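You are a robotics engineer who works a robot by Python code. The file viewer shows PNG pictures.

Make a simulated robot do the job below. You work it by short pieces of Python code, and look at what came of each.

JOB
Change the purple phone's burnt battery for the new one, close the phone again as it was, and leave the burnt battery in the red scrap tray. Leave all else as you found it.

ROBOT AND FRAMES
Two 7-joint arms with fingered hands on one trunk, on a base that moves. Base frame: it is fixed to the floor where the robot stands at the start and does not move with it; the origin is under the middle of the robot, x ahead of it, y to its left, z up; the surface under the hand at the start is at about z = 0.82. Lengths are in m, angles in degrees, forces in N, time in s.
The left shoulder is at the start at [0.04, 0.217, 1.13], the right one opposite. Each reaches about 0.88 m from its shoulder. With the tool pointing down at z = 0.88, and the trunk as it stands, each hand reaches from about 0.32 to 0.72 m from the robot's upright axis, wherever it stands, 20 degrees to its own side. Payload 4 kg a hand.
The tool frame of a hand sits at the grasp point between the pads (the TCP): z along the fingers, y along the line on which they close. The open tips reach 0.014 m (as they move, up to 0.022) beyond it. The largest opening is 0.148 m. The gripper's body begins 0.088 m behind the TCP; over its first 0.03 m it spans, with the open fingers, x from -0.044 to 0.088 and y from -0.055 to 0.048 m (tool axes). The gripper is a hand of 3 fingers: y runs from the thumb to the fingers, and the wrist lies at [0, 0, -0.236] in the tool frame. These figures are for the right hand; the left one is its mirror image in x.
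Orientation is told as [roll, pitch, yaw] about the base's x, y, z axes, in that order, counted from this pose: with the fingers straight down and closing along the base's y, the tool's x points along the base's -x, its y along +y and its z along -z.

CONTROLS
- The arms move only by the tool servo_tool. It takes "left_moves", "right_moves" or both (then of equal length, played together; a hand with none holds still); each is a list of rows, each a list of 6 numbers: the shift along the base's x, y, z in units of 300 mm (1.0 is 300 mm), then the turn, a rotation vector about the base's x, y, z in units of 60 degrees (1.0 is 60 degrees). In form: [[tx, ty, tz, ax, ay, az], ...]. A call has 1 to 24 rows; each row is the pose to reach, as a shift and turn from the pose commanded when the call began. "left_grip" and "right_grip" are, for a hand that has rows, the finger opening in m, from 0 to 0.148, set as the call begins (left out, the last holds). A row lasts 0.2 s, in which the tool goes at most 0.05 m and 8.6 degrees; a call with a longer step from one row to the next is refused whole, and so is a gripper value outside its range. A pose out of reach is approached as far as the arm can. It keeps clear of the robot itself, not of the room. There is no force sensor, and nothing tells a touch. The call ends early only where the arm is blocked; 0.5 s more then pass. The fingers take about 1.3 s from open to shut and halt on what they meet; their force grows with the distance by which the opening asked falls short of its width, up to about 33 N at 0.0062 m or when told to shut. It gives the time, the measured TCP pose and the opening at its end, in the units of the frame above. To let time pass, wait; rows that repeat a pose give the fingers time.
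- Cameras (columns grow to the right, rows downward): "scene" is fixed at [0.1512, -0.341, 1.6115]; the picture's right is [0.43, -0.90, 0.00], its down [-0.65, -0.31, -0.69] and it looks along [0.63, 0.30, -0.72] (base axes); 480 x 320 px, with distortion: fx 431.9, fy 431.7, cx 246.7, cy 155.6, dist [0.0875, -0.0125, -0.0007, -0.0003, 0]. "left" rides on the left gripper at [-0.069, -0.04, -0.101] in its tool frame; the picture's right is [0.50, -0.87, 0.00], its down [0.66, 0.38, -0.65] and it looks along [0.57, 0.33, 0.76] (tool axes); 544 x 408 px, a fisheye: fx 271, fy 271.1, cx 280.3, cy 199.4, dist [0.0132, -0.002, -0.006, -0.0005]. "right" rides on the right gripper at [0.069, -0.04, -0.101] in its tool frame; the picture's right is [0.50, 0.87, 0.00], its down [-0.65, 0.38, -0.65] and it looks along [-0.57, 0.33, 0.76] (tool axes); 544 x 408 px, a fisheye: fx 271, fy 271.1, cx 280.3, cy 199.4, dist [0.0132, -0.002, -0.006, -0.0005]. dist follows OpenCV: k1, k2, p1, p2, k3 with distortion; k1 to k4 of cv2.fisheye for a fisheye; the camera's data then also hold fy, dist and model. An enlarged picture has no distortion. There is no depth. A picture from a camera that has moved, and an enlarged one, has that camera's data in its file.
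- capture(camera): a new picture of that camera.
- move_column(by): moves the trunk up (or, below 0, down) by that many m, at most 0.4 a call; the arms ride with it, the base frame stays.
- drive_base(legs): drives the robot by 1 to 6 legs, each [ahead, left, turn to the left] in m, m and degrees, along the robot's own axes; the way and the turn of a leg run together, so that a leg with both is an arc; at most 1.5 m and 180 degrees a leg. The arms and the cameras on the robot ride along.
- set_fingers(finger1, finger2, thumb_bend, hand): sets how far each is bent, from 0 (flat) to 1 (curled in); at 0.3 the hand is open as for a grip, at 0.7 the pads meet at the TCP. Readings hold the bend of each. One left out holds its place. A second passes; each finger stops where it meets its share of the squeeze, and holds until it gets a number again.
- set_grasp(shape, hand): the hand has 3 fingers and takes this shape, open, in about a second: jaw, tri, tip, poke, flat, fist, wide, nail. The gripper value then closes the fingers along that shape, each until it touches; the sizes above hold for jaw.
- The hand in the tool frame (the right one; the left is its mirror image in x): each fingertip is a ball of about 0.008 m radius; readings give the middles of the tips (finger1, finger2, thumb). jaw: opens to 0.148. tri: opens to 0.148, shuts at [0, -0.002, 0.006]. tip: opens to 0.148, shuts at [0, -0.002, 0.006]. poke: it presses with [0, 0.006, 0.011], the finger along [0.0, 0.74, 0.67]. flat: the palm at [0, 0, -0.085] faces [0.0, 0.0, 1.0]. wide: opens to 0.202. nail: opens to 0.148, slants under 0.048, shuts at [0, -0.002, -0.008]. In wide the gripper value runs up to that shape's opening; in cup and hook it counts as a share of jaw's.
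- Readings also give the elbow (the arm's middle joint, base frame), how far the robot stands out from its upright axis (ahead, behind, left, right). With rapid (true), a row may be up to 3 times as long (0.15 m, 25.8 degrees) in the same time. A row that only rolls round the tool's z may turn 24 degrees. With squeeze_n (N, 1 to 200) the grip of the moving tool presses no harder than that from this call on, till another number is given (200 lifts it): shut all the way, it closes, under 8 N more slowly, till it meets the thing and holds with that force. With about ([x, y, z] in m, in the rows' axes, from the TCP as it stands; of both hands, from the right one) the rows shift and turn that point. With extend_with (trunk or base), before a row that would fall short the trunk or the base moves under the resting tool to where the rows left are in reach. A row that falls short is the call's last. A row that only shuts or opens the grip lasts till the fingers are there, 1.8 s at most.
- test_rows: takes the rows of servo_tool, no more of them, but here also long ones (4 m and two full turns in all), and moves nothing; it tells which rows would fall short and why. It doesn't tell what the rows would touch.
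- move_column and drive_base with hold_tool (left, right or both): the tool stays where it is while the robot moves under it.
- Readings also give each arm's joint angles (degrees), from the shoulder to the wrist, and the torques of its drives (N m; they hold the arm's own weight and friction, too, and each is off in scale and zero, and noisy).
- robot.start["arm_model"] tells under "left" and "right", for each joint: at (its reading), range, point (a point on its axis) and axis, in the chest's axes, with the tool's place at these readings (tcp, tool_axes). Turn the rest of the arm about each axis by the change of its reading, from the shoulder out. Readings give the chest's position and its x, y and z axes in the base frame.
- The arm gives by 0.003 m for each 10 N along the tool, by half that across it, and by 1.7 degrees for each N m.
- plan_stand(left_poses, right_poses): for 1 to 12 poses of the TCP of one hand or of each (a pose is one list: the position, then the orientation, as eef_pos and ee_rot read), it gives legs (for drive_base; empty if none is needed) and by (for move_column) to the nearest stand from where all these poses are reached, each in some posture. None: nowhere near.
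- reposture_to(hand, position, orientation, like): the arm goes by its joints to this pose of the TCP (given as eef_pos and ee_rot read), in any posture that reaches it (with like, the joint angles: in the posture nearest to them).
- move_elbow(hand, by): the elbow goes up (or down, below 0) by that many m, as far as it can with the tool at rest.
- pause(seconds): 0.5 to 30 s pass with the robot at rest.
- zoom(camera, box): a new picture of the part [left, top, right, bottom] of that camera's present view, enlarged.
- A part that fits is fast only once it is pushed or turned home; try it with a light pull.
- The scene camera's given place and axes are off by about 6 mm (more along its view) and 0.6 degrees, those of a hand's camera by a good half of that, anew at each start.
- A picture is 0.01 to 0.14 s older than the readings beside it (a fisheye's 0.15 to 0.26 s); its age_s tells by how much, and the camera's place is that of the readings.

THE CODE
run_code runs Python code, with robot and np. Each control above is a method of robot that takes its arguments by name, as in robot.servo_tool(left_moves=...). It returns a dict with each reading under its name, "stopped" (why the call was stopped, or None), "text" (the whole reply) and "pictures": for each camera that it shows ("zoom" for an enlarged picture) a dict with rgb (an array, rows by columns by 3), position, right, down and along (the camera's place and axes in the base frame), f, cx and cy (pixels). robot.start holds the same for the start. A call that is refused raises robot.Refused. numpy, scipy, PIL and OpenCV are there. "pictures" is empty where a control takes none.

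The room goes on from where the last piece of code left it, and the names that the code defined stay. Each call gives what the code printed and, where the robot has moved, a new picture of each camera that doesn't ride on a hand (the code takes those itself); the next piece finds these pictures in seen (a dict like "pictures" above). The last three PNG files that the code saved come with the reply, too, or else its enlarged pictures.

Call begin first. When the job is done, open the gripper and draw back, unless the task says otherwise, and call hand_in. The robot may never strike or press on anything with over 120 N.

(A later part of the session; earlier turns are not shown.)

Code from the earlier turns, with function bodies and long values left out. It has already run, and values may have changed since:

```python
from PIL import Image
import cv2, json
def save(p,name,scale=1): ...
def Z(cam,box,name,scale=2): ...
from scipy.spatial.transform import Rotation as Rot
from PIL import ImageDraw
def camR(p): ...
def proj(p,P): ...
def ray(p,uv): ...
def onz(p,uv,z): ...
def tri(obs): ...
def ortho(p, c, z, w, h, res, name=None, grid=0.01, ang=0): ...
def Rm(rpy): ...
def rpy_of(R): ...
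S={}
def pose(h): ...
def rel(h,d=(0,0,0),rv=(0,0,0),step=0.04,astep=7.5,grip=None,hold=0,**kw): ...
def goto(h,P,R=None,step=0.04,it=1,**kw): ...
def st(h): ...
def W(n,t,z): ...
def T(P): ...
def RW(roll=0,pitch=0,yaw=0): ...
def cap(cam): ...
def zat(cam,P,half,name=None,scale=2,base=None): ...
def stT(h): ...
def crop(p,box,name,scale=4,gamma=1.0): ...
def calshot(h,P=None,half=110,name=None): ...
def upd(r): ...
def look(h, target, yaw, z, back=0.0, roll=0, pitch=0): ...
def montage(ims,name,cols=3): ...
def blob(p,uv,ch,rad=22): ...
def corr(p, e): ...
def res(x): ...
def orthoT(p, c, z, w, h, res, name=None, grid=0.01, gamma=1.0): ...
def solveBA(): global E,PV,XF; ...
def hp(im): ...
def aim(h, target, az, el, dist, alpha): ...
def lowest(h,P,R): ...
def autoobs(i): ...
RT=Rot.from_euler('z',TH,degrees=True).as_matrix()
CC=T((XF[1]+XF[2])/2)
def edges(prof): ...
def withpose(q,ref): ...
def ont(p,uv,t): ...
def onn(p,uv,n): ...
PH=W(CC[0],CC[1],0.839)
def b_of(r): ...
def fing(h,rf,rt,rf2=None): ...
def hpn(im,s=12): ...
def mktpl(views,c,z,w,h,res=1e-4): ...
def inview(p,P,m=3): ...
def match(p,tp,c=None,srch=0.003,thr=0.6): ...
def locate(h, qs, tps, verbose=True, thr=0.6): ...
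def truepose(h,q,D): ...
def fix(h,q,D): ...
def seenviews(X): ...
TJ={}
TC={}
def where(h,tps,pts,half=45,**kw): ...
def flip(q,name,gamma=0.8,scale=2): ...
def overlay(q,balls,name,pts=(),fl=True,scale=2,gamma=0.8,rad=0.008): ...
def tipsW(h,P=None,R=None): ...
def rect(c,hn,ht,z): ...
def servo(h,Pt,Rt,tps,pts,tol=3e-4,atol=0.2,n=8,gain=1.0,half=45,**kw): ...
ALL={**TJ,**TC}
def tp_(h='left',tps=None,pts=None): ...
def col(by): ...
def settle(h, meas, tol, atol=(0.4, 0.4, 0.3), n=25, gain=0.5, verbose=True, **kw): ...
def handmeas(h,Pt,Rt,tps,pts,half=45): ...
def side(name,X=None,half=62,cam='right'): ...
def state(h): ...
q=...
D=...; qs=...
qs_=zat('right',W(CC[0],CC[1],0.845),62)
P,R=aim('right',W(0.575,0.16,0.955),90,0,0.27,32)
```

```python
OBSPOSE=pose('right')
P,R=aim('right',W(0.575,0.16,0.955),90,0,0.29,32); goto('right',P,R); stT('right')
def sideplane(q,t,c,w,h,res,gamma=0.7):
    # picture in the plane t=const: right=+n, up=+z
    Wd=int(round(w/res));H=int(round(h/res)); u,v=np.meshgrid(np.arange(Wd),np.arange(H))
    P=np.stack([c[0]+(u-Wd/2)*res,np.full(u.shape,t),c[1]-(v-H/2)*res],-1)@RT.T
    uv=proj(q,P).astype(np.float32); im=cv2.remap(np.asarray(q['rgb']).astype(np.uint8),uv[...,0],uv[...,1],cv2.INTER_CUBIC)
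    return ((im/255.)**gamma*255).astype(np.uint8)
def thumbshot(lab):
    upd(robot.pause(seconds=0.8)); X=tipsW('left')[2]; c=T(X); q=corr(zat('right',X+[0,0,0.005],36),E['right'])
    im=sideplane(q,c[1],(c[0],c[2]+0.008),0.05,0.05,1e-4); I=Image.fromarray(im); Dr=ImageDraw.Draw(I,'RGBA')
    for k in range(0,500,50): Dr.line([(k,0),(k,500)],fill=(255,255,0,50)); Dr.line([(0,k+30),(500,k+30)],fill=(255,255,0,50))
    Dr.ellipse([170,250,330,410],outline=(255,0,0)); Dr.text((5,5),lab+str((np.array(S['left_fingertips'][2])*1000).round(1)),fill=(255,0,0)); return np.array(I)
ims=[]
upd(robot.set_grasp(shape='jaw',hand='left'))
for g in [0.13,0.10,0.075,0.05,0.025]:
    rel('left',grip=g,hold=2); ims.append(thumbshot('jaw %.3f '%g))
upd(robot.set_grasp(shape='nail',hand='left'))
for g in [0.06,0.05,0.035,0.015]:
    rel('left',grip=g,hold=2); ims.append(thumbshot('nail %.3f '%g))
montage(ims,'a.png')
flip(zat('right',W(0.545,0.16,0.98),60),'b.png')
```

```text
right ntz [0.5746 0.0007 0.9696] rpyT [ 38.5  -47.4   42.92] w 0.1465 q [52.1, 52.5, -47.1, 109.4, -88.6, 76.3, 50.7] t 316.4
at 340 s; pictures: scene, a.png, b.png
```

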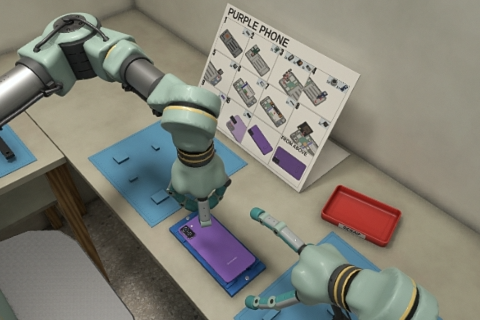

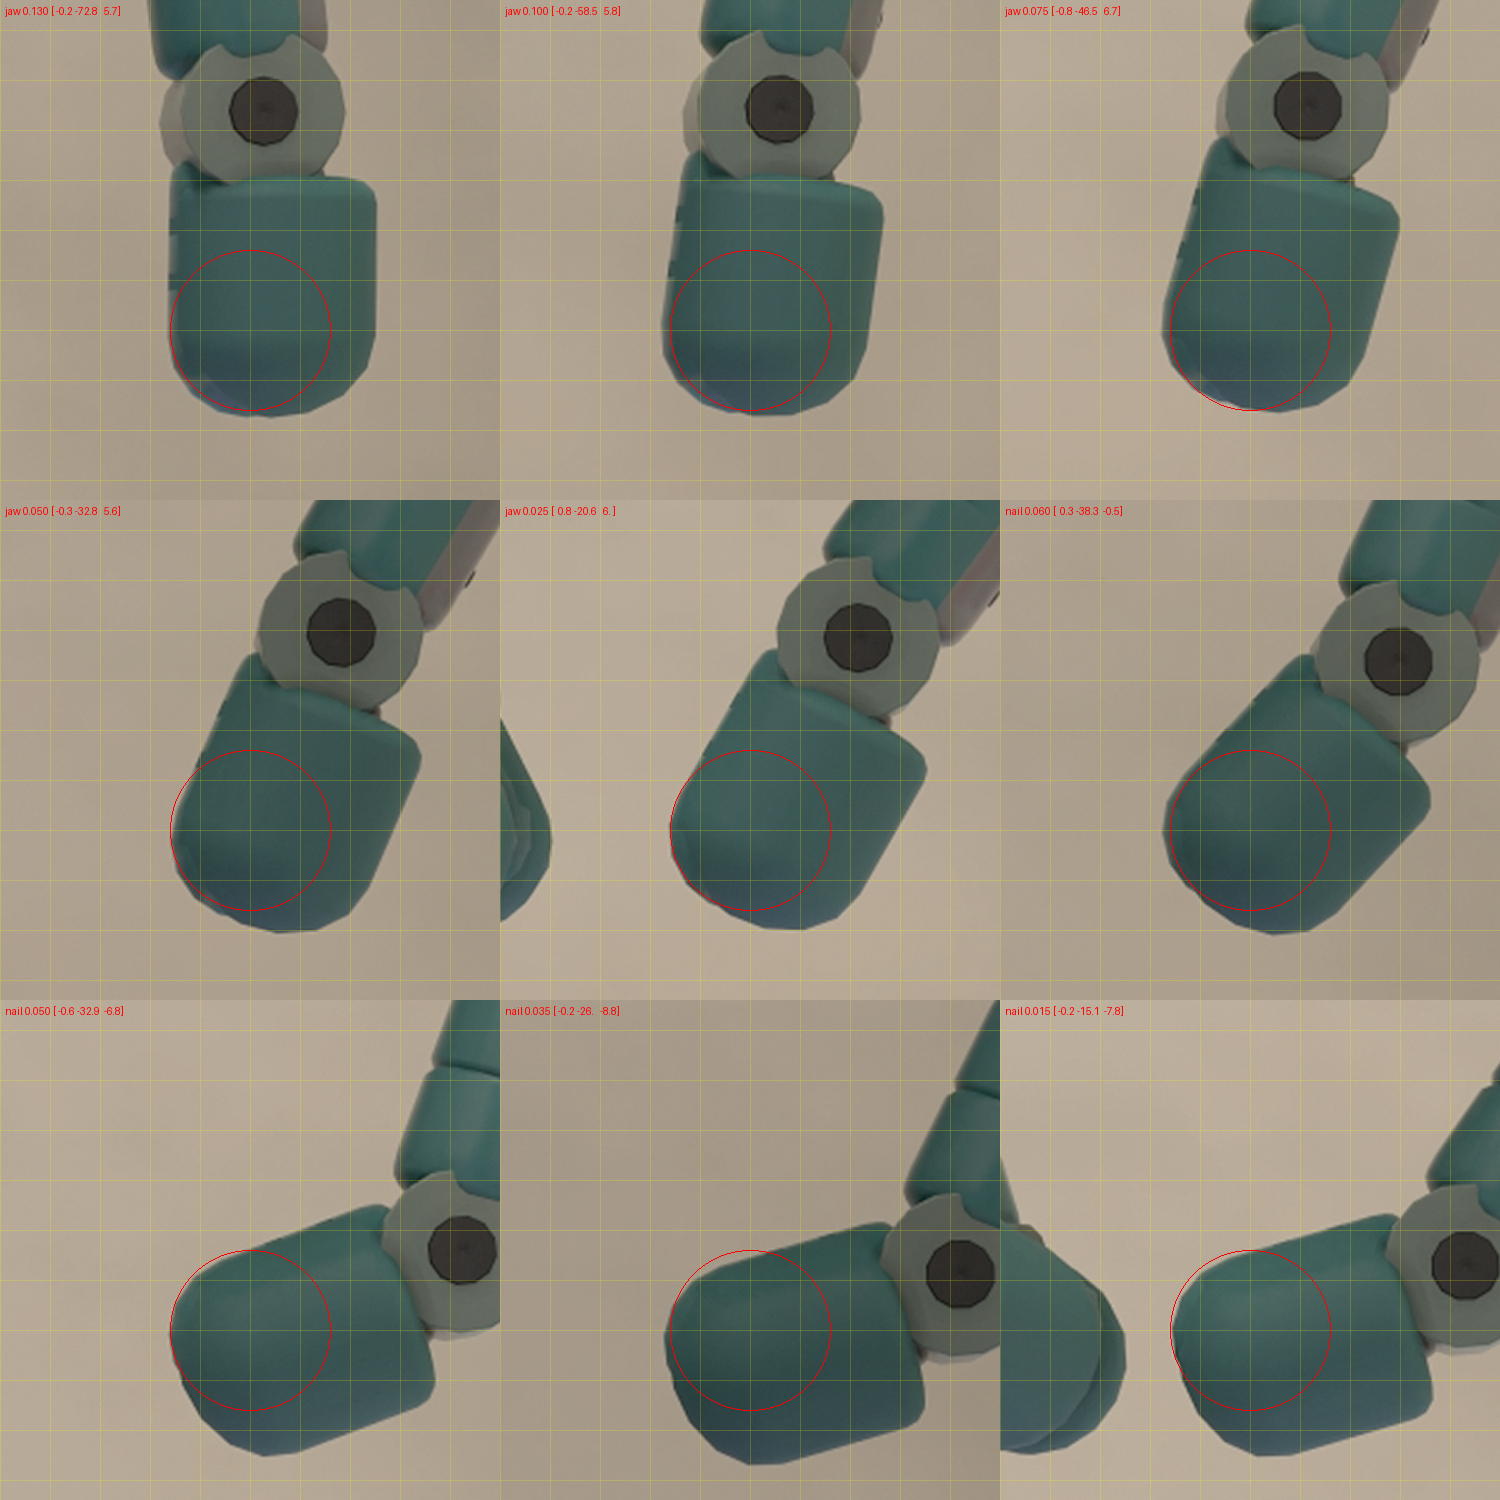

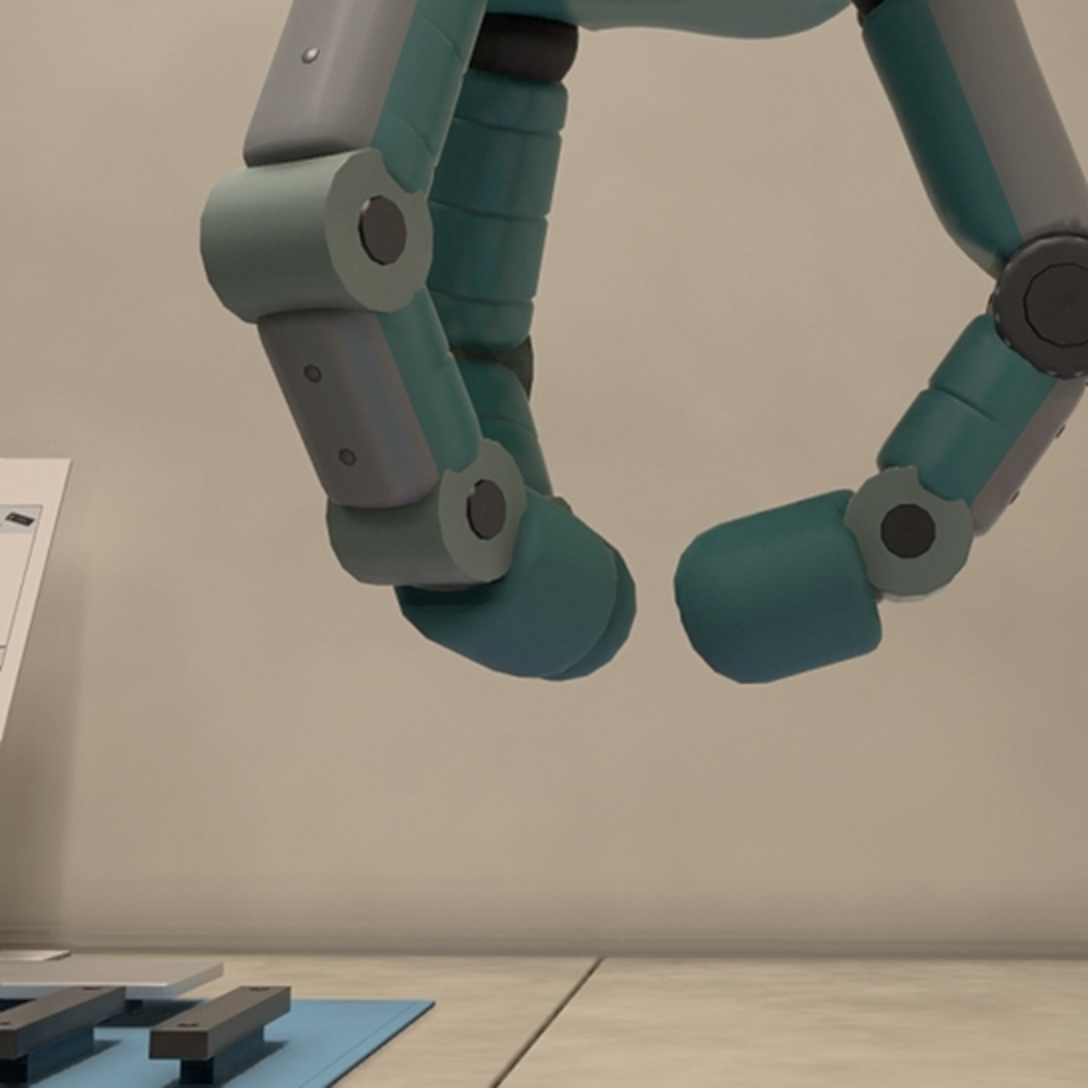

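```python
upd(robot.set_grasp(shape='jaw',hand='left'))
P,R=aim('right',PH,90,17,0.41,30); print(T(P),lowest('right',P,R)); goto('right',P,R); stT('right'); OBSPOSE=(P,R)
goto('left',W(0.5626,0.138,0.93),RW(-1,0,0))
fing('left',0.060,0.082)
goto('left',W(0.5626,0.138,0.860),RW(-1,0,0),step=0.02); upd(robot.pause(seconds=0.6))
P,R,D,p,qs=where('left',TC,[XF[0],XF[3]]); save(p,'a.png',2)
print(np.array([T(x) for x in tipsW('left',P,R)])*1000)
side('b.png',half=52)
```

```text
[ 0.5634 -0.1114  0.9394] [0.8981 0.9819 0.898  0.9289]
right ntz [ 0.5649 -0.1099  0.9391] rpyT [ 25.   -36.4   51.62] w 0.1465 q [56.2, 63.9, -52.0, 106.8, -93.3, 88.0, 39.6] t 342.8
tips [[-54.7, 31.2, 7.5], [55.8, 33.5, 5.4], [-0.3, -82.0, 5.9]] r [63.  65.1 82. ] [0.4, 0.39, 0.31] 0.1113
locate left [('flash', 0.94), ('logo', 0.9)] rms mm 0.016
true [560.58 137.03 859.92] [-1.1   0.09  0.08] read [562.5 137.1 860.4]
[[614.3208 167.9603 851.939 ]
 [506.7228 167.9289 853.3048]
 [560.9898  54.0297 855.5124]]
at 349 s; pictures: scene, a.png, b.png
```

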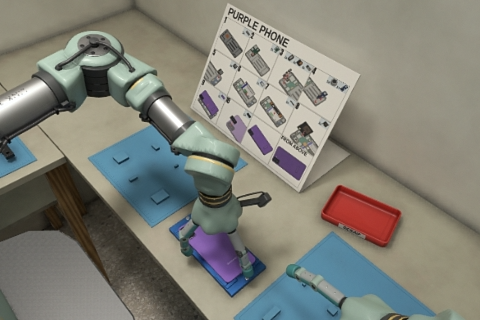

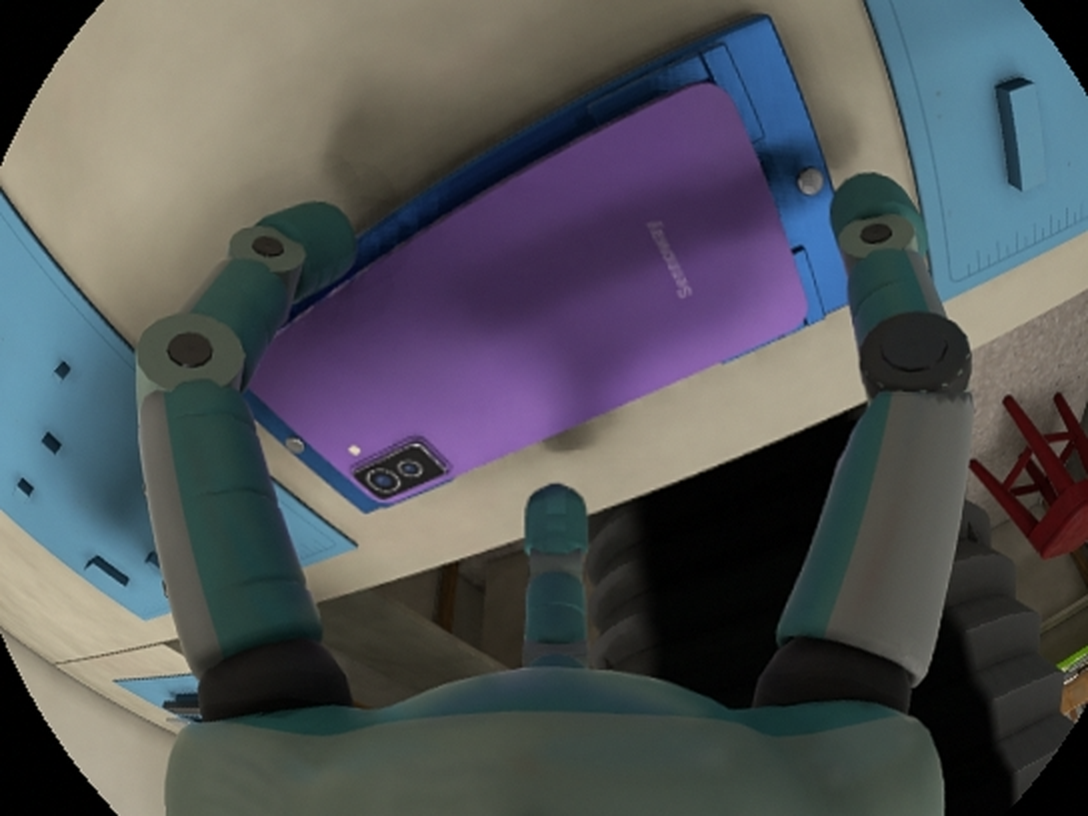

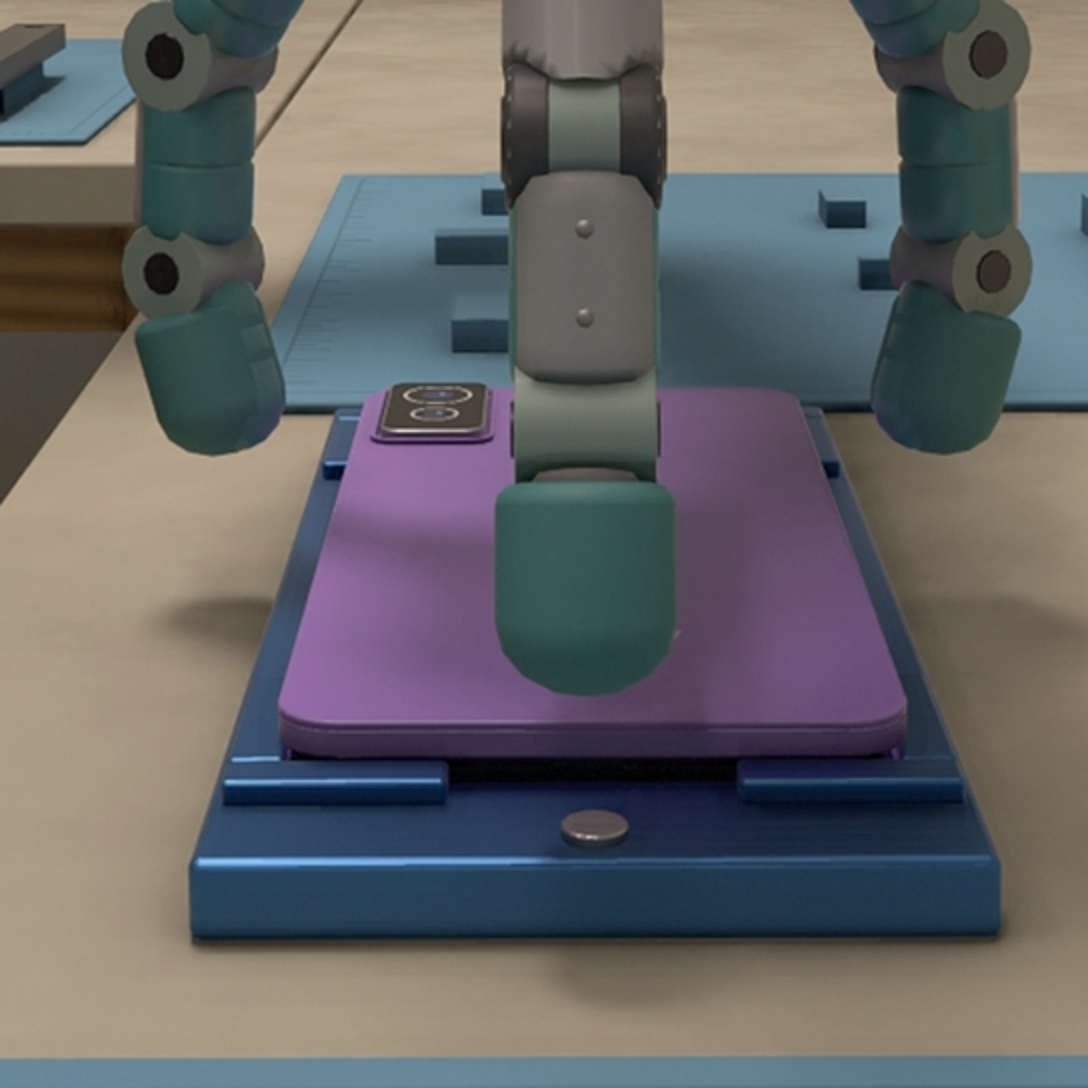

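```python
ok,(P,R,D,p,qs)=settle('left',handmeas('left',W(CC[0],0.1375,0.8454),RW(-1,0,0),TC,[XF[0],XF[3]]),np.array([7e-4,1.5e-3,4e-4]),squeeze_n=20,gain=0.4)
state('left')
fing('left',0.042,0.078); upd(robot.pause(seconds=0.8)); state('left')
P,R,D,p,qs=where('left',TC,[XF[0],XF[3]]); print(np.array([T(x) for x in tipsW('left',P,R)])*1000)
side('a.png',half=52)
```

```text
0 err [  2.96   0.47 -14.52] [ 0.1  -0.09 -0.08] 
5 err [-0.13 -0.37 -0.03] [ 0.09 -0.04 -0.05] OK
ntz [564.7 138.  845.8] [-1.1 -0.  -0.1] tips [[-53.8, 31.0, 7.3], [53.8, 31.1, 6.1], [-0.3, -82.9, 6.0]] tq [18.19, -0.15, 5.31, 0.79, 0.08, -0.11, -0.03]
tips [[-46.2, 25.2, 7.5], [46.9, 25.6, 7.4], [0.5, -80.1, 5.7]] r [52.6 53.4 80.1] [0.45, 0.45, 0.34] 0.1005
ntz [563.2 139.2 846.3] [-0.9  0.1 -0.1] tips [[-46.2, 25.2, 7.5], [46.9, 25.6, 7.4], [0.0, -80.6, 4.9]] tq [18.25, -1.87, 5.98, 0.39, -0.13, -0.87, -0.05]
locate left [('flash', 0.94), ('logo', 0.9)] rms mm 0.012
true [562.72 139.33 846.7 ] [-0.82  0.13  0.01] read [563.2 139.2 846.3]
[[608.9006 164.4236 838.7268]
 [515.801  164.8088 839.0404]
 [562.7289  58.6638 842.9539]]
at 358 s; pictures: scene, a.png
```

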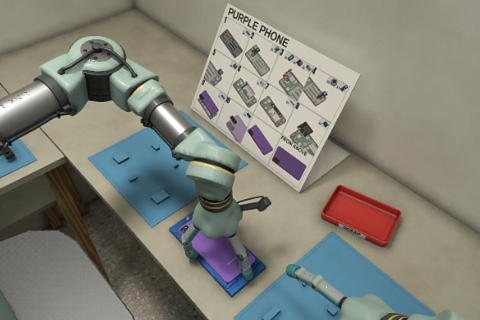

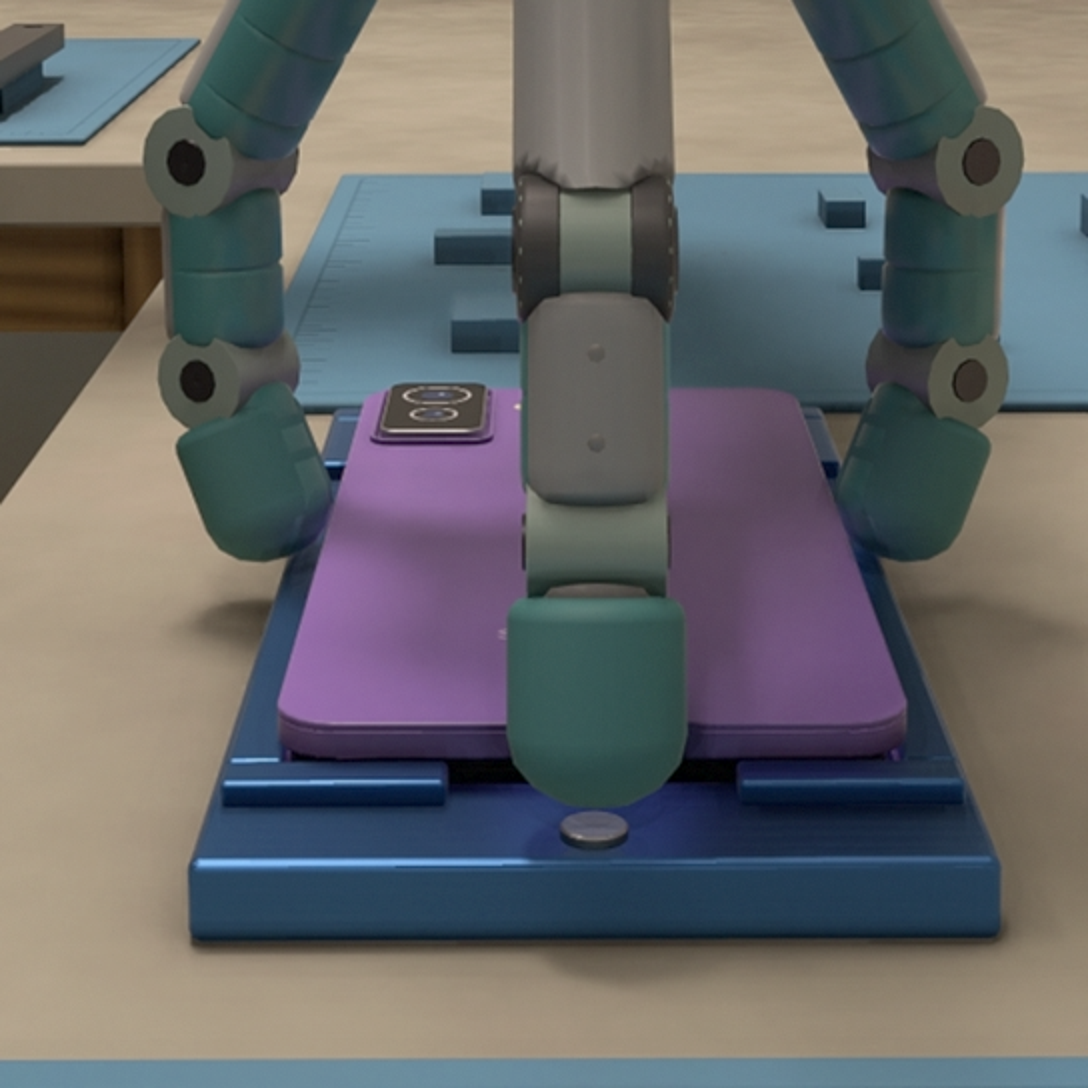

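```python
rel('left',W(0,0,0.003),step=0.0015,hold=1); upd(robot.pause(seconds=0.5)); state('left')
side('a.png',half=52)
```

```text
ntz [563.2 137.  850.9] [-1.  -0.1 -0.1] tips [[-42.7, 23.6, 7.2], [42.1, 23.6, 7.1], [0.0, -81.4, 5.2]] tq [17.05, -1.4, 4.19, 0.78, -0.01, -0.41, -0.05]
at 359 s; pictures: scene, a.png
```

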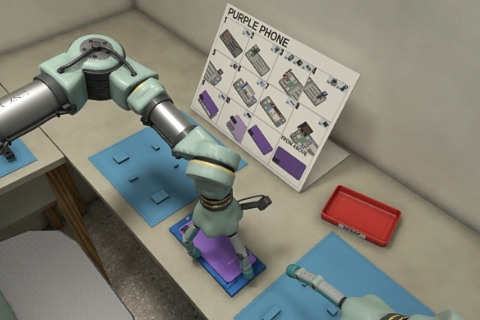

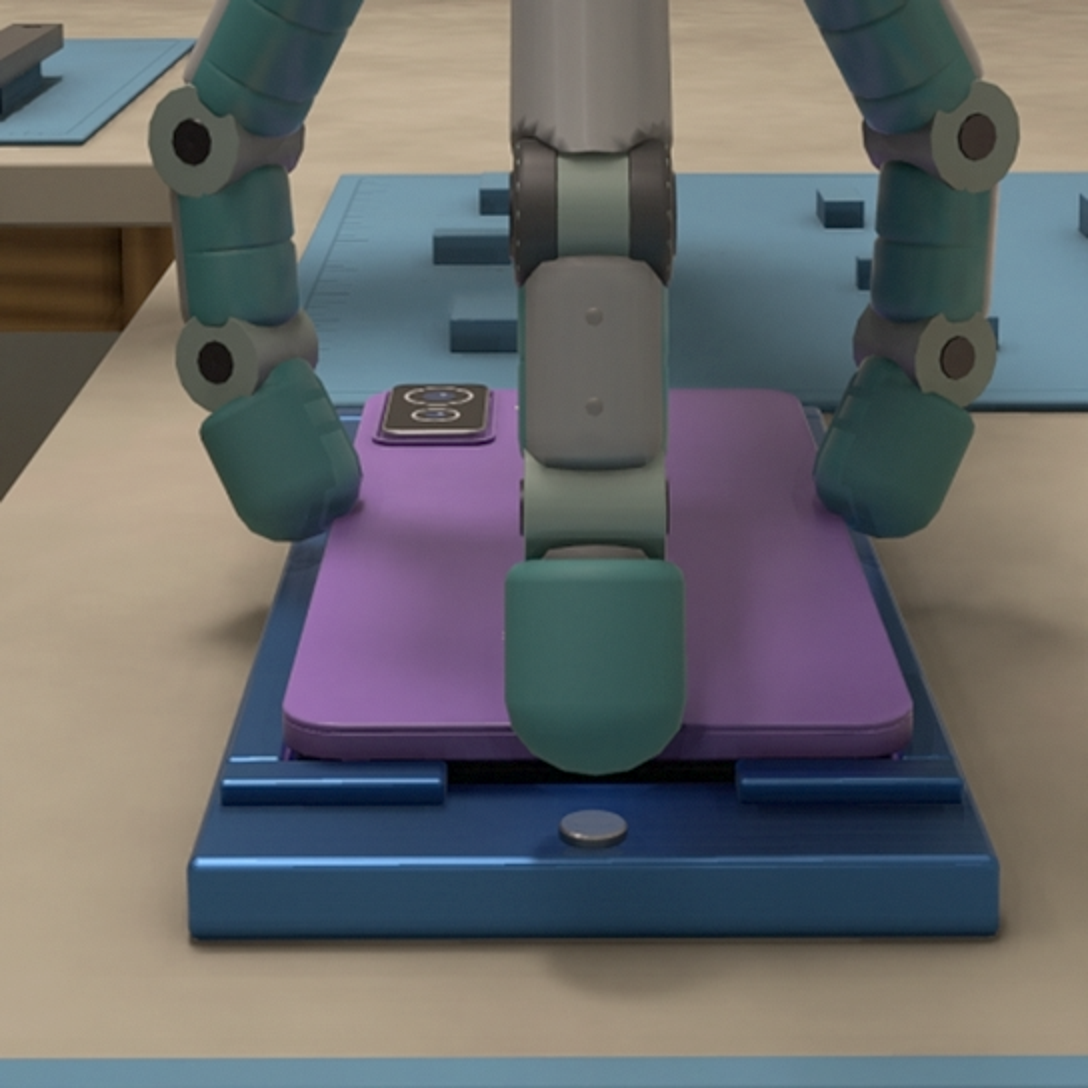

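```python
fing('left',0.060,0.080); upd(robot.pause(seconds=0.6))
ok,(P,R,D,p,qs)=settle('left',handmeas('left',W(CC[0],0.1375,0.8468),RW(-1,0,0),TC,[XF[0],XF[3]]),np.array([7e-4,1.5e-3,3e-4]),squeeze_n=200,gain=0.4)
state('left')
fing('left',0.050,0.078); upd(robot.pause(seconds=0.8)); state('left')
P,R,D,p,qs=where('left',TC,[XF[0],XF[3]],verbose=False); print(np.array([T(x) for x in tipsW('left',P,R)])*1000)
side('a.png',half=52)
fing('left',0.035,0.078); upd(robot.pause(seconds=0.8)); state('left')
P,R,D,p,qs=where('left',TC,[XF[0],XF[3]],verbose=False); print(np.array([T(x) for x in tipsW('left',P,R)])*1000)
side('b.png',half=52)
```

```text
tips [[-54.2, 31.5, 5.2], [53.7, 30.8, 6.4], [0.3, -81.3, 6.6]] r [62.7 61.9 81.3] [0.41, 0.41, 0.32] 0.1088
0 err [ 1.71 -2.39 -0.82] [ 0.03 -0.04  0.09] 
24 err [-0.22  0.3   0.84] [-0.41  0.25 -0.03] 
ntz [565.3 136.2 846.4] [-0.6 -0.3  0. ] tips [[-54.2, 31.5, 5.2], [53.7, 30.8, 6.4], [-0.6, -80.6, 6.7]] tq [18.65, -0.73, 5.32, 0.75, 0.07, -0.14, -0.05]
tips [[-43.8, 25.2, 4.8], [43.8, 24.3, 5.7], [-0.6, -80.6, 6.7]] r [50.5 50.1 80.6] [0.47, 0.47, 0.34] 0.0989
ntz [564.4 137.3 848. ] [-0.5 -0.2  0.1] tips [[-43.3, 25.3, 4.8], [43.1, 24.7, 5.2], [-0.6, -80.6, 6.7]] tq [17.69, -0.66, 4.9, -0.58, -0.33, -0.5, -0.06]
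true [563.35 138.29 848.74] [-0.46 -0.15  0.08] read [564.4 137.3 848. ]
[[606.6306 163.6086 843.8469]
 [520.2329 162.8797 843.2272]
 [564.0877  57.6347 842.6899]]
tips [[-40.8, 23.3, 7.5], [42.9, 22.5, 7.3], [-0.6, -80.6, 6.7]] r [47.  48.4 80.6] [0.49, 0.48, 0.34] 0.0963
ntz [566.  137.4 849.9] [-0.5 -0.1  0. ] tips [[-40.4, 22.6, 7.2], [42.9, 22.5, 7.3], [-0.6, -80.6, 6.7]] tq [15.76, -1.71, 4.15, 0.34, -0.43, -1.31, -0.06]
true [565.73 138.27 851.33] [-0.41 -0.05 -0.04] read [566.  137.4 849.9]
[[606.1577 160.7871 844.0009]
 [522.8578 160.7464 843.8245]
 [566.2822  57.622  845.2035]]
at 395 s; pictures: scene, a.png, b.png
```

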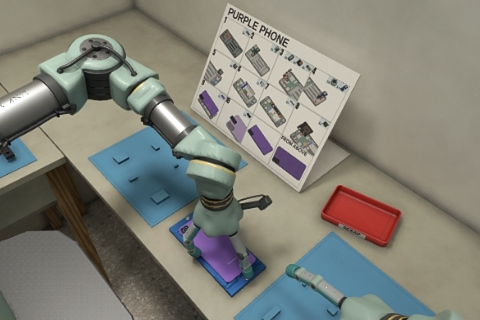

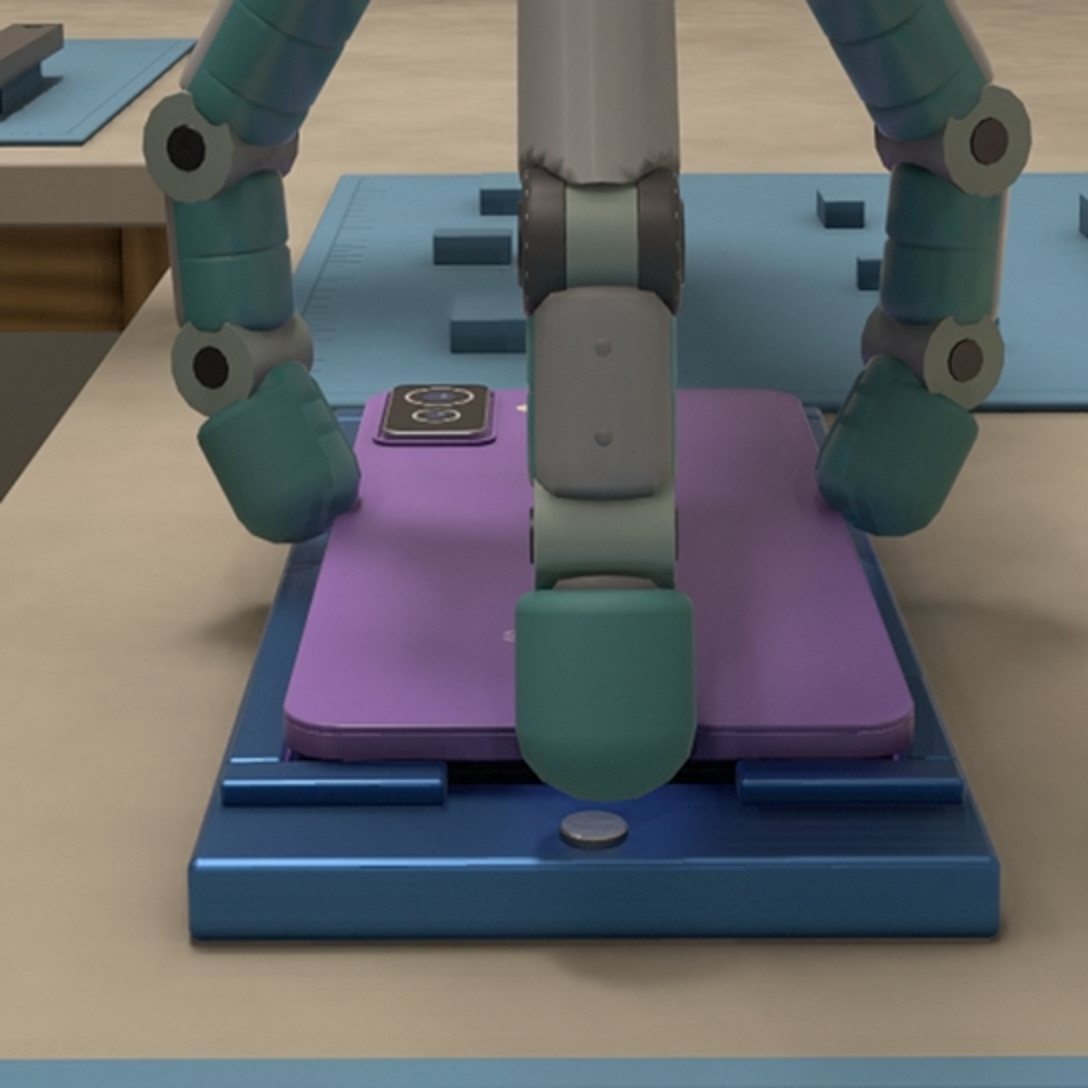

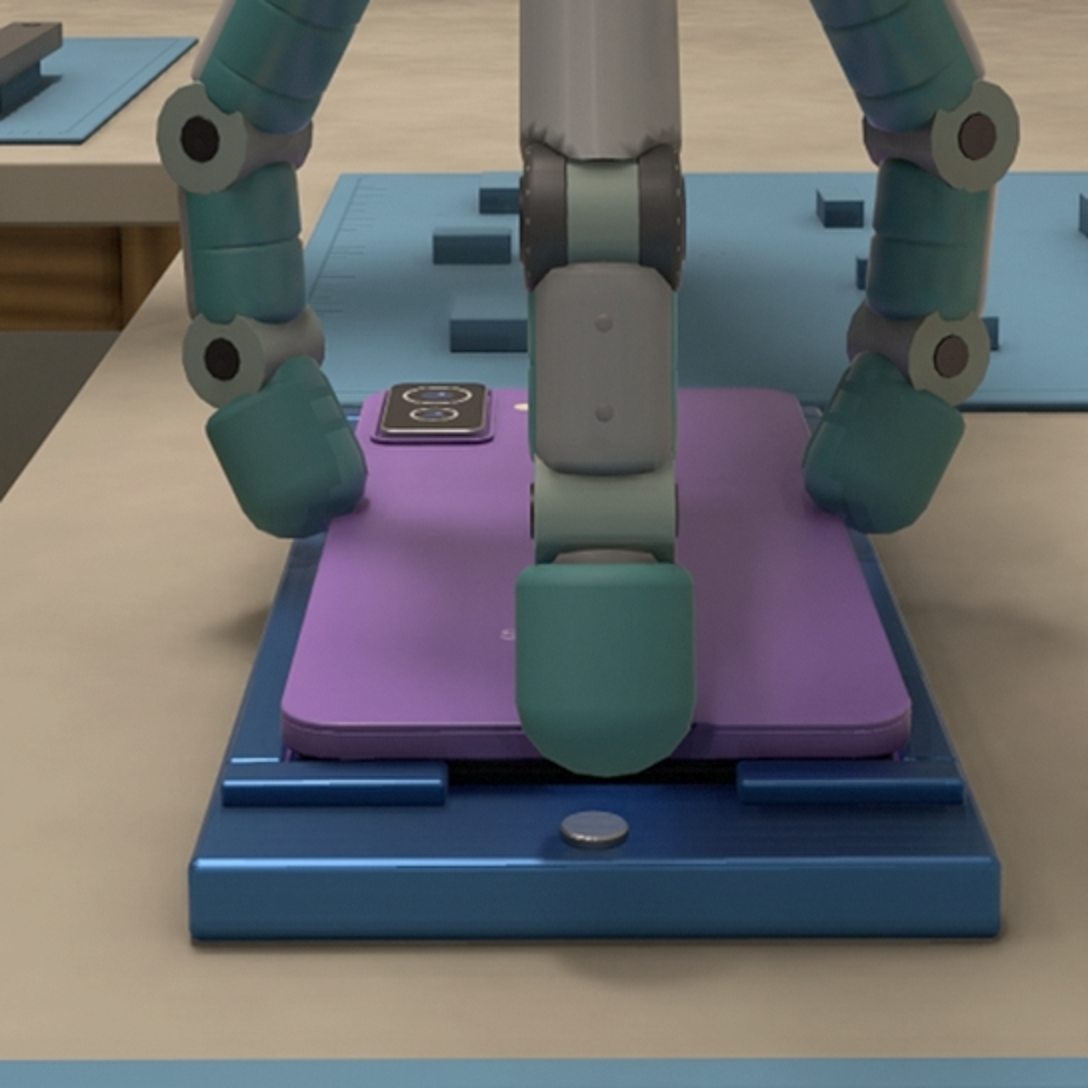

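```python
fing('left',0.060,0.080); rel('left',W(0,0,0.014),step=0.005)
fing('left',0.036,0.082)
goto('left',W(CC[0],0.1375,0.860),RW(-4,0,0),step=0.005); upd(robot.pause(seconds=0.6))
for i in range(8):
    P,R,D,p,qs=where('left',TC,[XF[0],XF[3]],verbose=False); tw=np.array([T(x) for x in tipsW('left',P,R)])*1000
    print(i,'ball z',tw[:,2].round(1),'tool z',np.array(S['left_fingertips'])[:,2]*1000,S['left_joint torques'])
    if i<7: rel('left',W(0,0,-0.0012),hold=1); upd(robot.pause(seconds=0.5))
q=zat('right',W(CC[0],0.155,0.845),34); flip(q,'a.png',0.6)
```

```text
tips [[-53.1, 30.9, 6.4], [53.9, 30.8, 6.8], [-0.6, -80.6, 6.7]] r [61.4 62.1 80.6] [0.41, 0.41, 0.33] 0.1082
tips [[-33.1, 18.6, 5.8], [33.2, 19.0, 5.8], [0.8, -84.0, 6.2]] r [38.  38.3 84. ] [0.54, 0.54, 0.31] 0.0936
true [562.97 139.48 860.53] [-3.82 -0.25  0.39] read [563.8 138.  860. ]
0 ball z [853.7 853.3 859.9] tool z [5.8 5.8 6.2] [18.15, -1.04, 5.2, 0.35, 0.02, -0.18, -0.07]
true [564.42 139.13 857.83] [-3.85 -0.28  0.39] read [564.6 138.5 857.4]
1 ball z [850.9 850.6 857.3] tool z [5.8 5.8 6.2] [18.15, -0.99, 5.55, 1.14, -0.02, -0.14, -0.02]
true [563.93 139.51 857.65] [-3.88 -0.26  0.46] read [564.5 138.9 857.1]
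2 ball z [850.8 850.4 857.1] tool z [5.8 5.8 6.2] [17.72, -0.69, 4.91, 0.31, 0.07, -0.2, -0.06]
true [563.68 140.34 856.35] [-3.85 -0.28  0.38] read [564.  139.  856.5]
3 ball z [849.5 849.1 855.8] tool z [5.8 5.8 6.2] [18.19, 0.15, 5.02, 0.79, -0.03, -0.14, -0.07]
true [562.44 139.44 856.54] [-3.87 -0.16  0.25] read [563.7 137.1 855.4]
4 ball z [849.5 849.  856. ] tool z [5.9 6.3 6.2] [17.44, -0.46, 4.9, 1.05, -0.03, -0.18, 0.02]
true [563.41 137.86 855.37] [-3.84  0.16  0.19] read [564.9 136.7 855.1]
5 ball z [848.7 847.7 854.8] tool z [5.3 6.1 6.2] [16.41, -0.38, 3.2, 0.18, -0.07, -0.02, -0.15]
true [563.09 137.54 854.74] [-3.66 -0.15  0.37] read [564.2 137.  854.7]
6 ball z [848.5 847.7 853.9] tool z [5.2 5.6 6.2] [16.05, -0.62, 4.25, 1.68, 0.38, -0.23, -0.02]
true [562.85 139.1  854.06] [-3.6  -0.71  0.34] read [563.4 138.9 855.3]
7 ball z [846.4 846.3 853.1] tool z [6.9 6.1 6.2] [13.38, -2.07, 2.72, 1.3, 0.33, -0.58, -0.05]
at 409 s; pictures: scene, a.png
```

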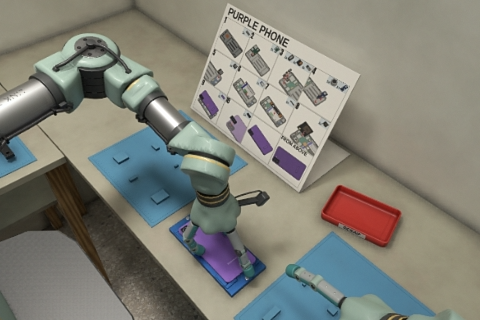

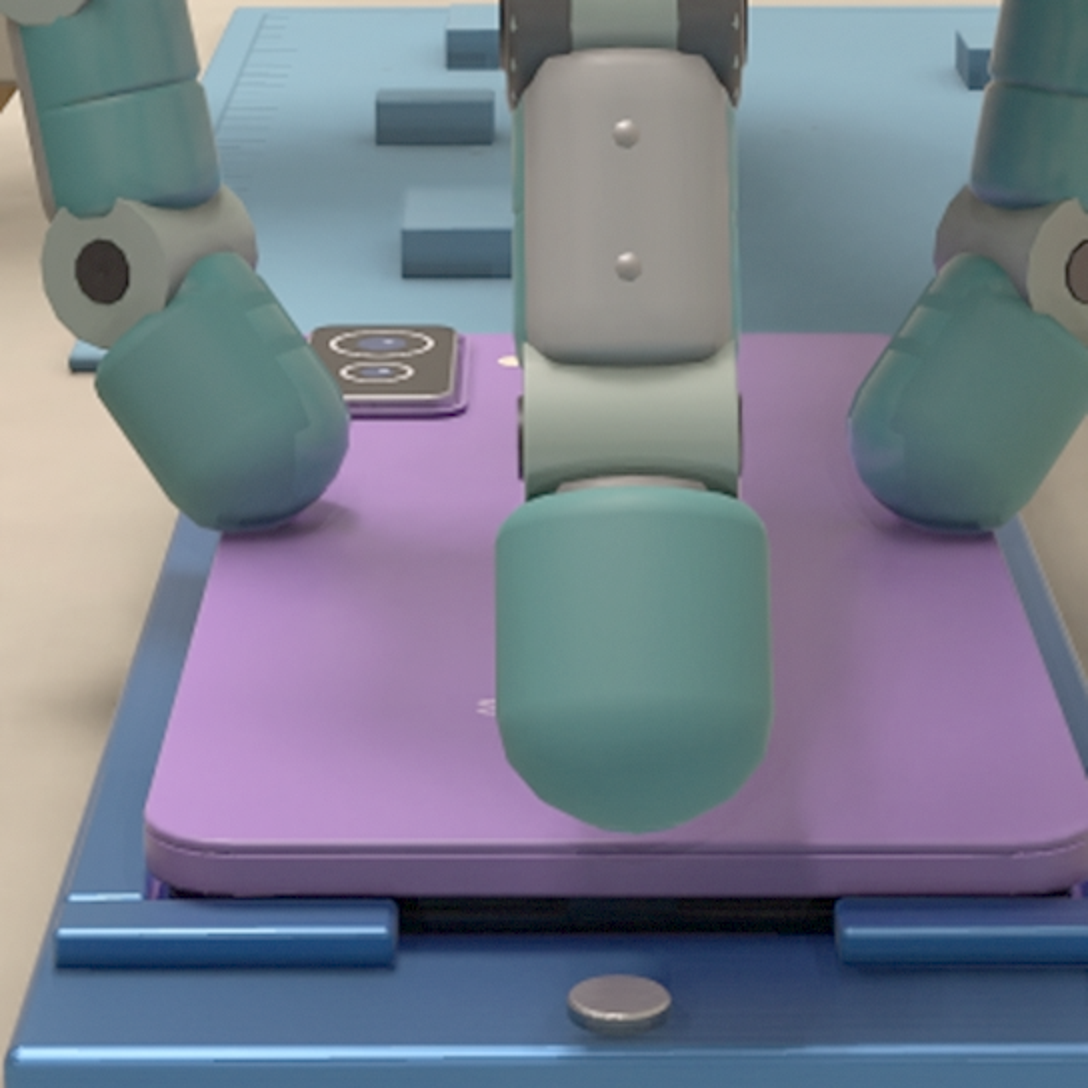

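```python
qq=fix('right',q,np.zeros(6)); 
def obsfix():
    qs_=zat('right',W(CC[0],CC[1],0.845),52); return locate('right',[qs_],{'SR':TJ['SR']},verbose=True,thr=0.4)
rel('left',W(0,0,0.008),step=0.004); fing('left',0.058,0.082)
ok,(P,R,D,p,qs)=settle('left',handmeas('left',W(CC[0],0.1375,0.8464),RW(-1,0,0),TC,[XF[0],XF[3]]),np.array([7e-4,2e-3,4e-4]),squeeze_n=20,gain=0.4)
ims=[]
for rf in [0.058,0.055,0.053,0.051,0.049,0.047]:
    if rf<0.058: fing('left',rf,0.082); upd(robot.pause(seconds=0.6))
    P,R,D,p,qs=where('left',TC,[XF[0],XF[3]],verbose=False); tw=np.array([T(x) for x in tipsW('left',P,R)])*1000; print(tw[:2].round(1).tolist(),S['left_joint torques'])
    q=zat('right',W(0.522,0.164,0.842),22); a=((np.asarray(q['rgb'])/255.)**0.6*255).astype(np.uint8)[::-1,::-1]; ims.append(a)
montage(ims,'a.png')
```

```text
tips [[-49.6, 29.3, 5.7], [50.0, 28.9, 6.5], [-0.1, -82.0, 5.2]] r [57.6 57.8 82. ] [0.43, 0.43, 0.32] 0.1064
0 err [  1.01  -0.44 -13.41] [ 2.8  -0.04 -0.23] 
6 err [ 0.63  0.41 -0.01] [ 0.06 -0.05  0.2 ] OK
true [562.9  137.09 846.41] [-1.06  0.05 -0.2 ] read [564.1 135.8 846.1]
[[612.6, 166.1, 840.1], [513.0, 166.0, 839.4]] [17.98, 0.28, 5.31, 0.61, -0.01, -0.09, -0.06]
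tips [[-49.4, 28.4, 5.3], [48.8, 28.7, 5.7], [-0.2, -83.2, 6.5]] r [57.  56.6 83.2] [0.44, 0.44, 0.3] 0.1074
true [562.84 137.13 846.29] [-0.96  0.05 -0.09] read [564.1 135.7 846.1]
[[612.3, 165.4, 840.5], [514.1, 165.8, 840.2]] [18.39, -0.67, 5.19, 0.76, -0.01, -0.15, -0.03]
tips [[-47.2, 27.6, 5.9], [46.7, 27.2, 5.6], [-0.2, -83.2, 6.5]] r [54.7 54.  83.2] [0.45, 0.45, 0.3] 0.1061
true [562.81 137.24 846.28] [-0.95  0.04 -0.09] read [564.1 135.8 846.1]
[[610.0, 164.7, 839.9], [516.1, 164.4, 840.3]] [17.96, -0.42, 5.14, 0.6, 0.0, -0.12, -0.04]
tips [[-45.0, 26.5, 5.0], [45.8, 25.5, 4.4], [0.0, -85.0, 5.1]] r [52.2 52.4 85. ] [0.47, 0.46, 0.31] 0.1044
true [562.13 136.97 846.75] [-1.13  0.05 -0.01] read [563.3 135.7 846.6]
[[608.0, 163.7, 840.0], [517.8, 162.8, 840.5]] [19.26, -0.26, 4.85, -0.05, -0.21, -0.18, -0.08]
tips [[-44.6, 23.5, 7.2], [44.9, 25.2, 6.8], [0.0, -85.0, 5.1]] r [50.4 51.5 85. ] [0.47, 0.46, 0.31] 0.1025
true [564.38 138.1  848.42] [-0.91  0.12 -0.22] read [564.4 136.  847.2]
[[609.1, 161.3, 840.8], [519.6, 163.4, 841.3]] [16.79, -1.64, 5.14, 1.46, 0.35, -0.35, 0.0]
tips [[-44.2, 25.2, 4.6], [43.1, 26.0, 6.7], [0.0, -85.0, 5.1]] r [50.9 50.3 85. ] [0.47, 0.47, 0.31] 0.104
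true [562.55 136.9  848.59] [-1.19 -0.13 -0.19] read [563.9 136.4 848.6]
[[605.7, 162.3, 842.9], [520.1, 161.2, 842.1]] [16.76, -0.76, 4.02, 0.07, -0.12, -0.34, -0.11]
at 428 s; pictures: scene, a.png
```

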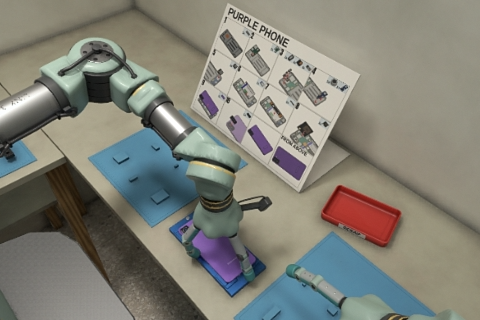

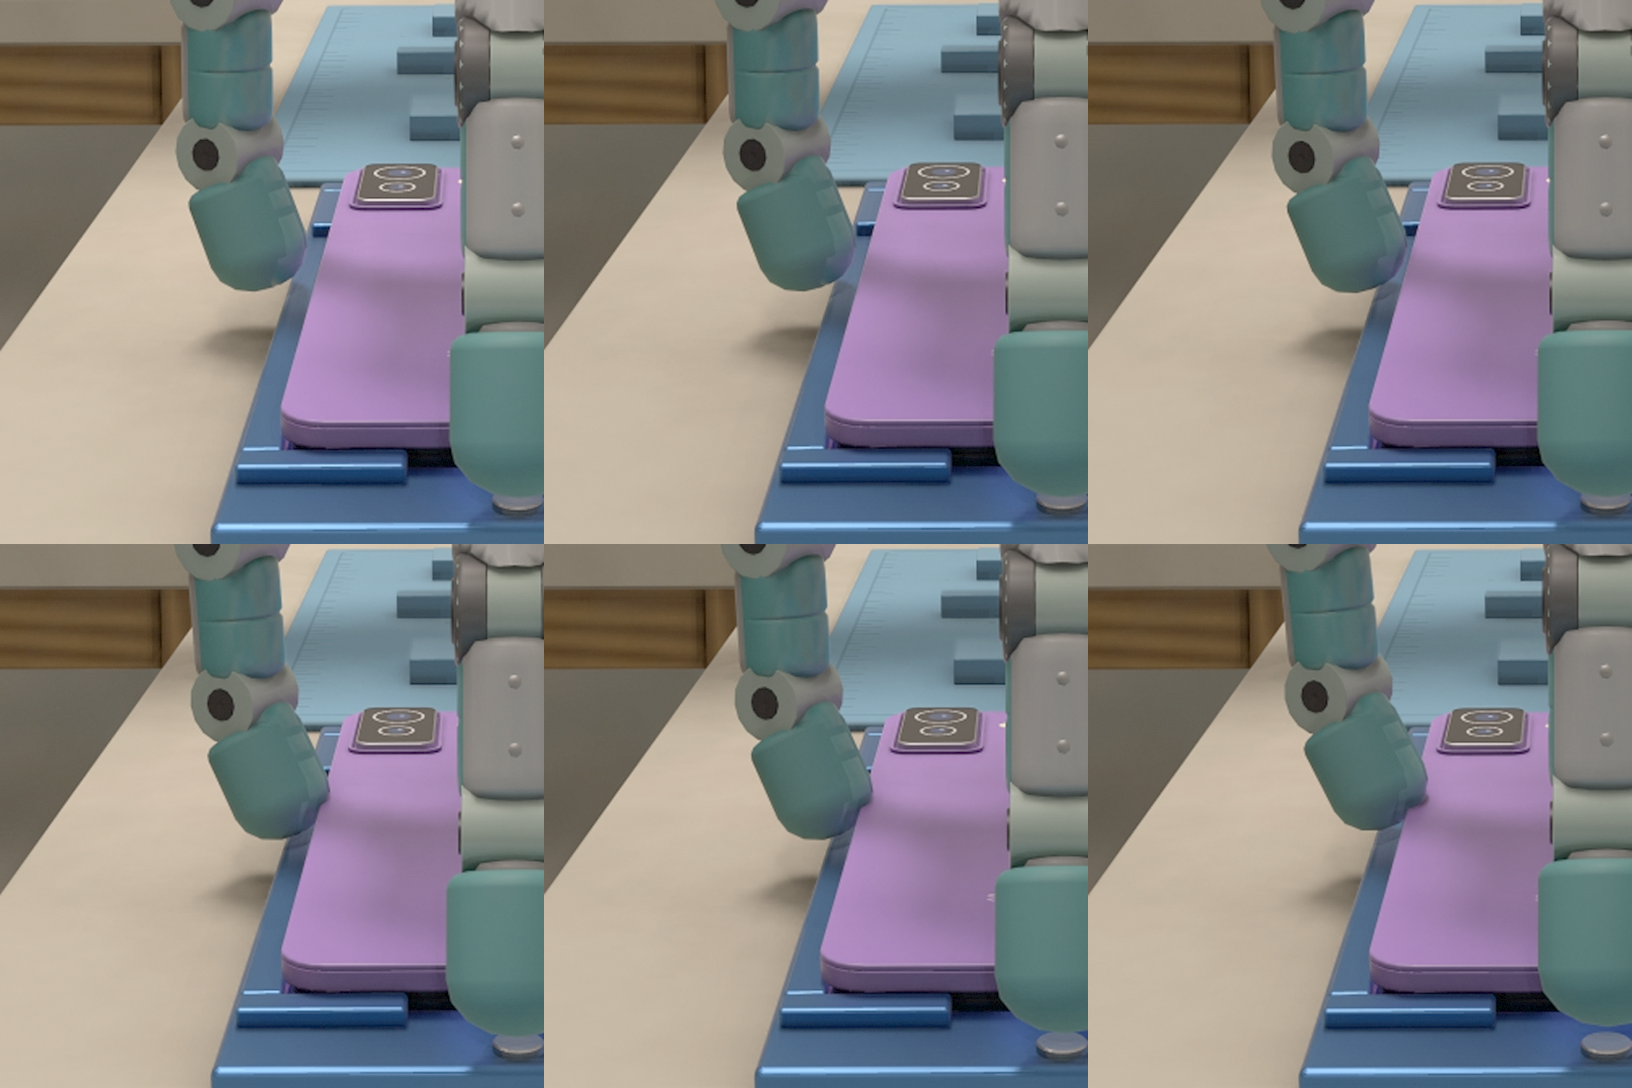

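```python
fing('left',0.062,0.082); rel('left',W(0,0,0.014),step=0.005)
upd(robot.set_grasp(shape='jaw',hand='left')); rel('left',grip=0.108,hold=2)
goto('left',W(CC[0],0.1166,0.856),RW(-1,0,0),step=0.01); upd(robot.pause(seconds=0.5))
ok,(P,R,D,p,qs)=settle('left',handmeas('left',W(CC[0],0.1166,0.8458),RW(-1,0,0),TC,[XF[0],XF[3]]),np.array([7e-4,1e-3,4e-4]),squeeze_n=200,gain=0.4)
state('left')
rel('left',grip=0.0); upd(robot.pause(seconds=0.5)); state('left'); print(S['left_grip_width'])
P,R,D,p,qs=where('left',TC,[XF[0],XF[3]],verbose=False); tw=np.array([T(x) for x in tipsW('left',P,R)])*1000; print(tw.round(1).tolist())
side('a.png',half=52)
```

```text
tips [[-55.2, 31.9, 6.7], [54.9, 32.1, 6.1], [0.0, -81.9, 5.5]] r [63.8 63.6 81.9] [0.4, 0.4, 0.31] 0.112
0 err [ -0.21   1.65 -11.24] [-0.1  -0.12 -0.31] 
24 err [-0.02  1.43 -0.5 ] [-0.07 -0.2  -0.27] 
ntz [563.2 115.1 845.9] [-0.9  0.2  0.4] tips [[-54.0, 30.5, 6.2], [53.6, 31.0, 5.5], [0.5, -62.0, 5.4]] tq [18.2, -0.62, 5.01, 0.57, 0.03, -0.14, -0.01]
ntz [563.6 114.9 849.6] [-0.7  0.   0.3] tips [[-41.3, 18.8, 5.1], [41.2, 18.9, 5.0], [-0.7, -37.5, 5.1]] tq [14.4, -0.72, 2.37, 0.44, -0.19, -0.23, -0.07]
0.0694
true [563.12 115.81 849.96] [-0.7   0.03  0.24] read [563.6 114.9 849.6]
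[[604.3, 134.7, 844.6], [521.8, 134.5, 844.8], [564.0, 78.3, 845.3]]
at 467 s; pictures: scene, a.png
```

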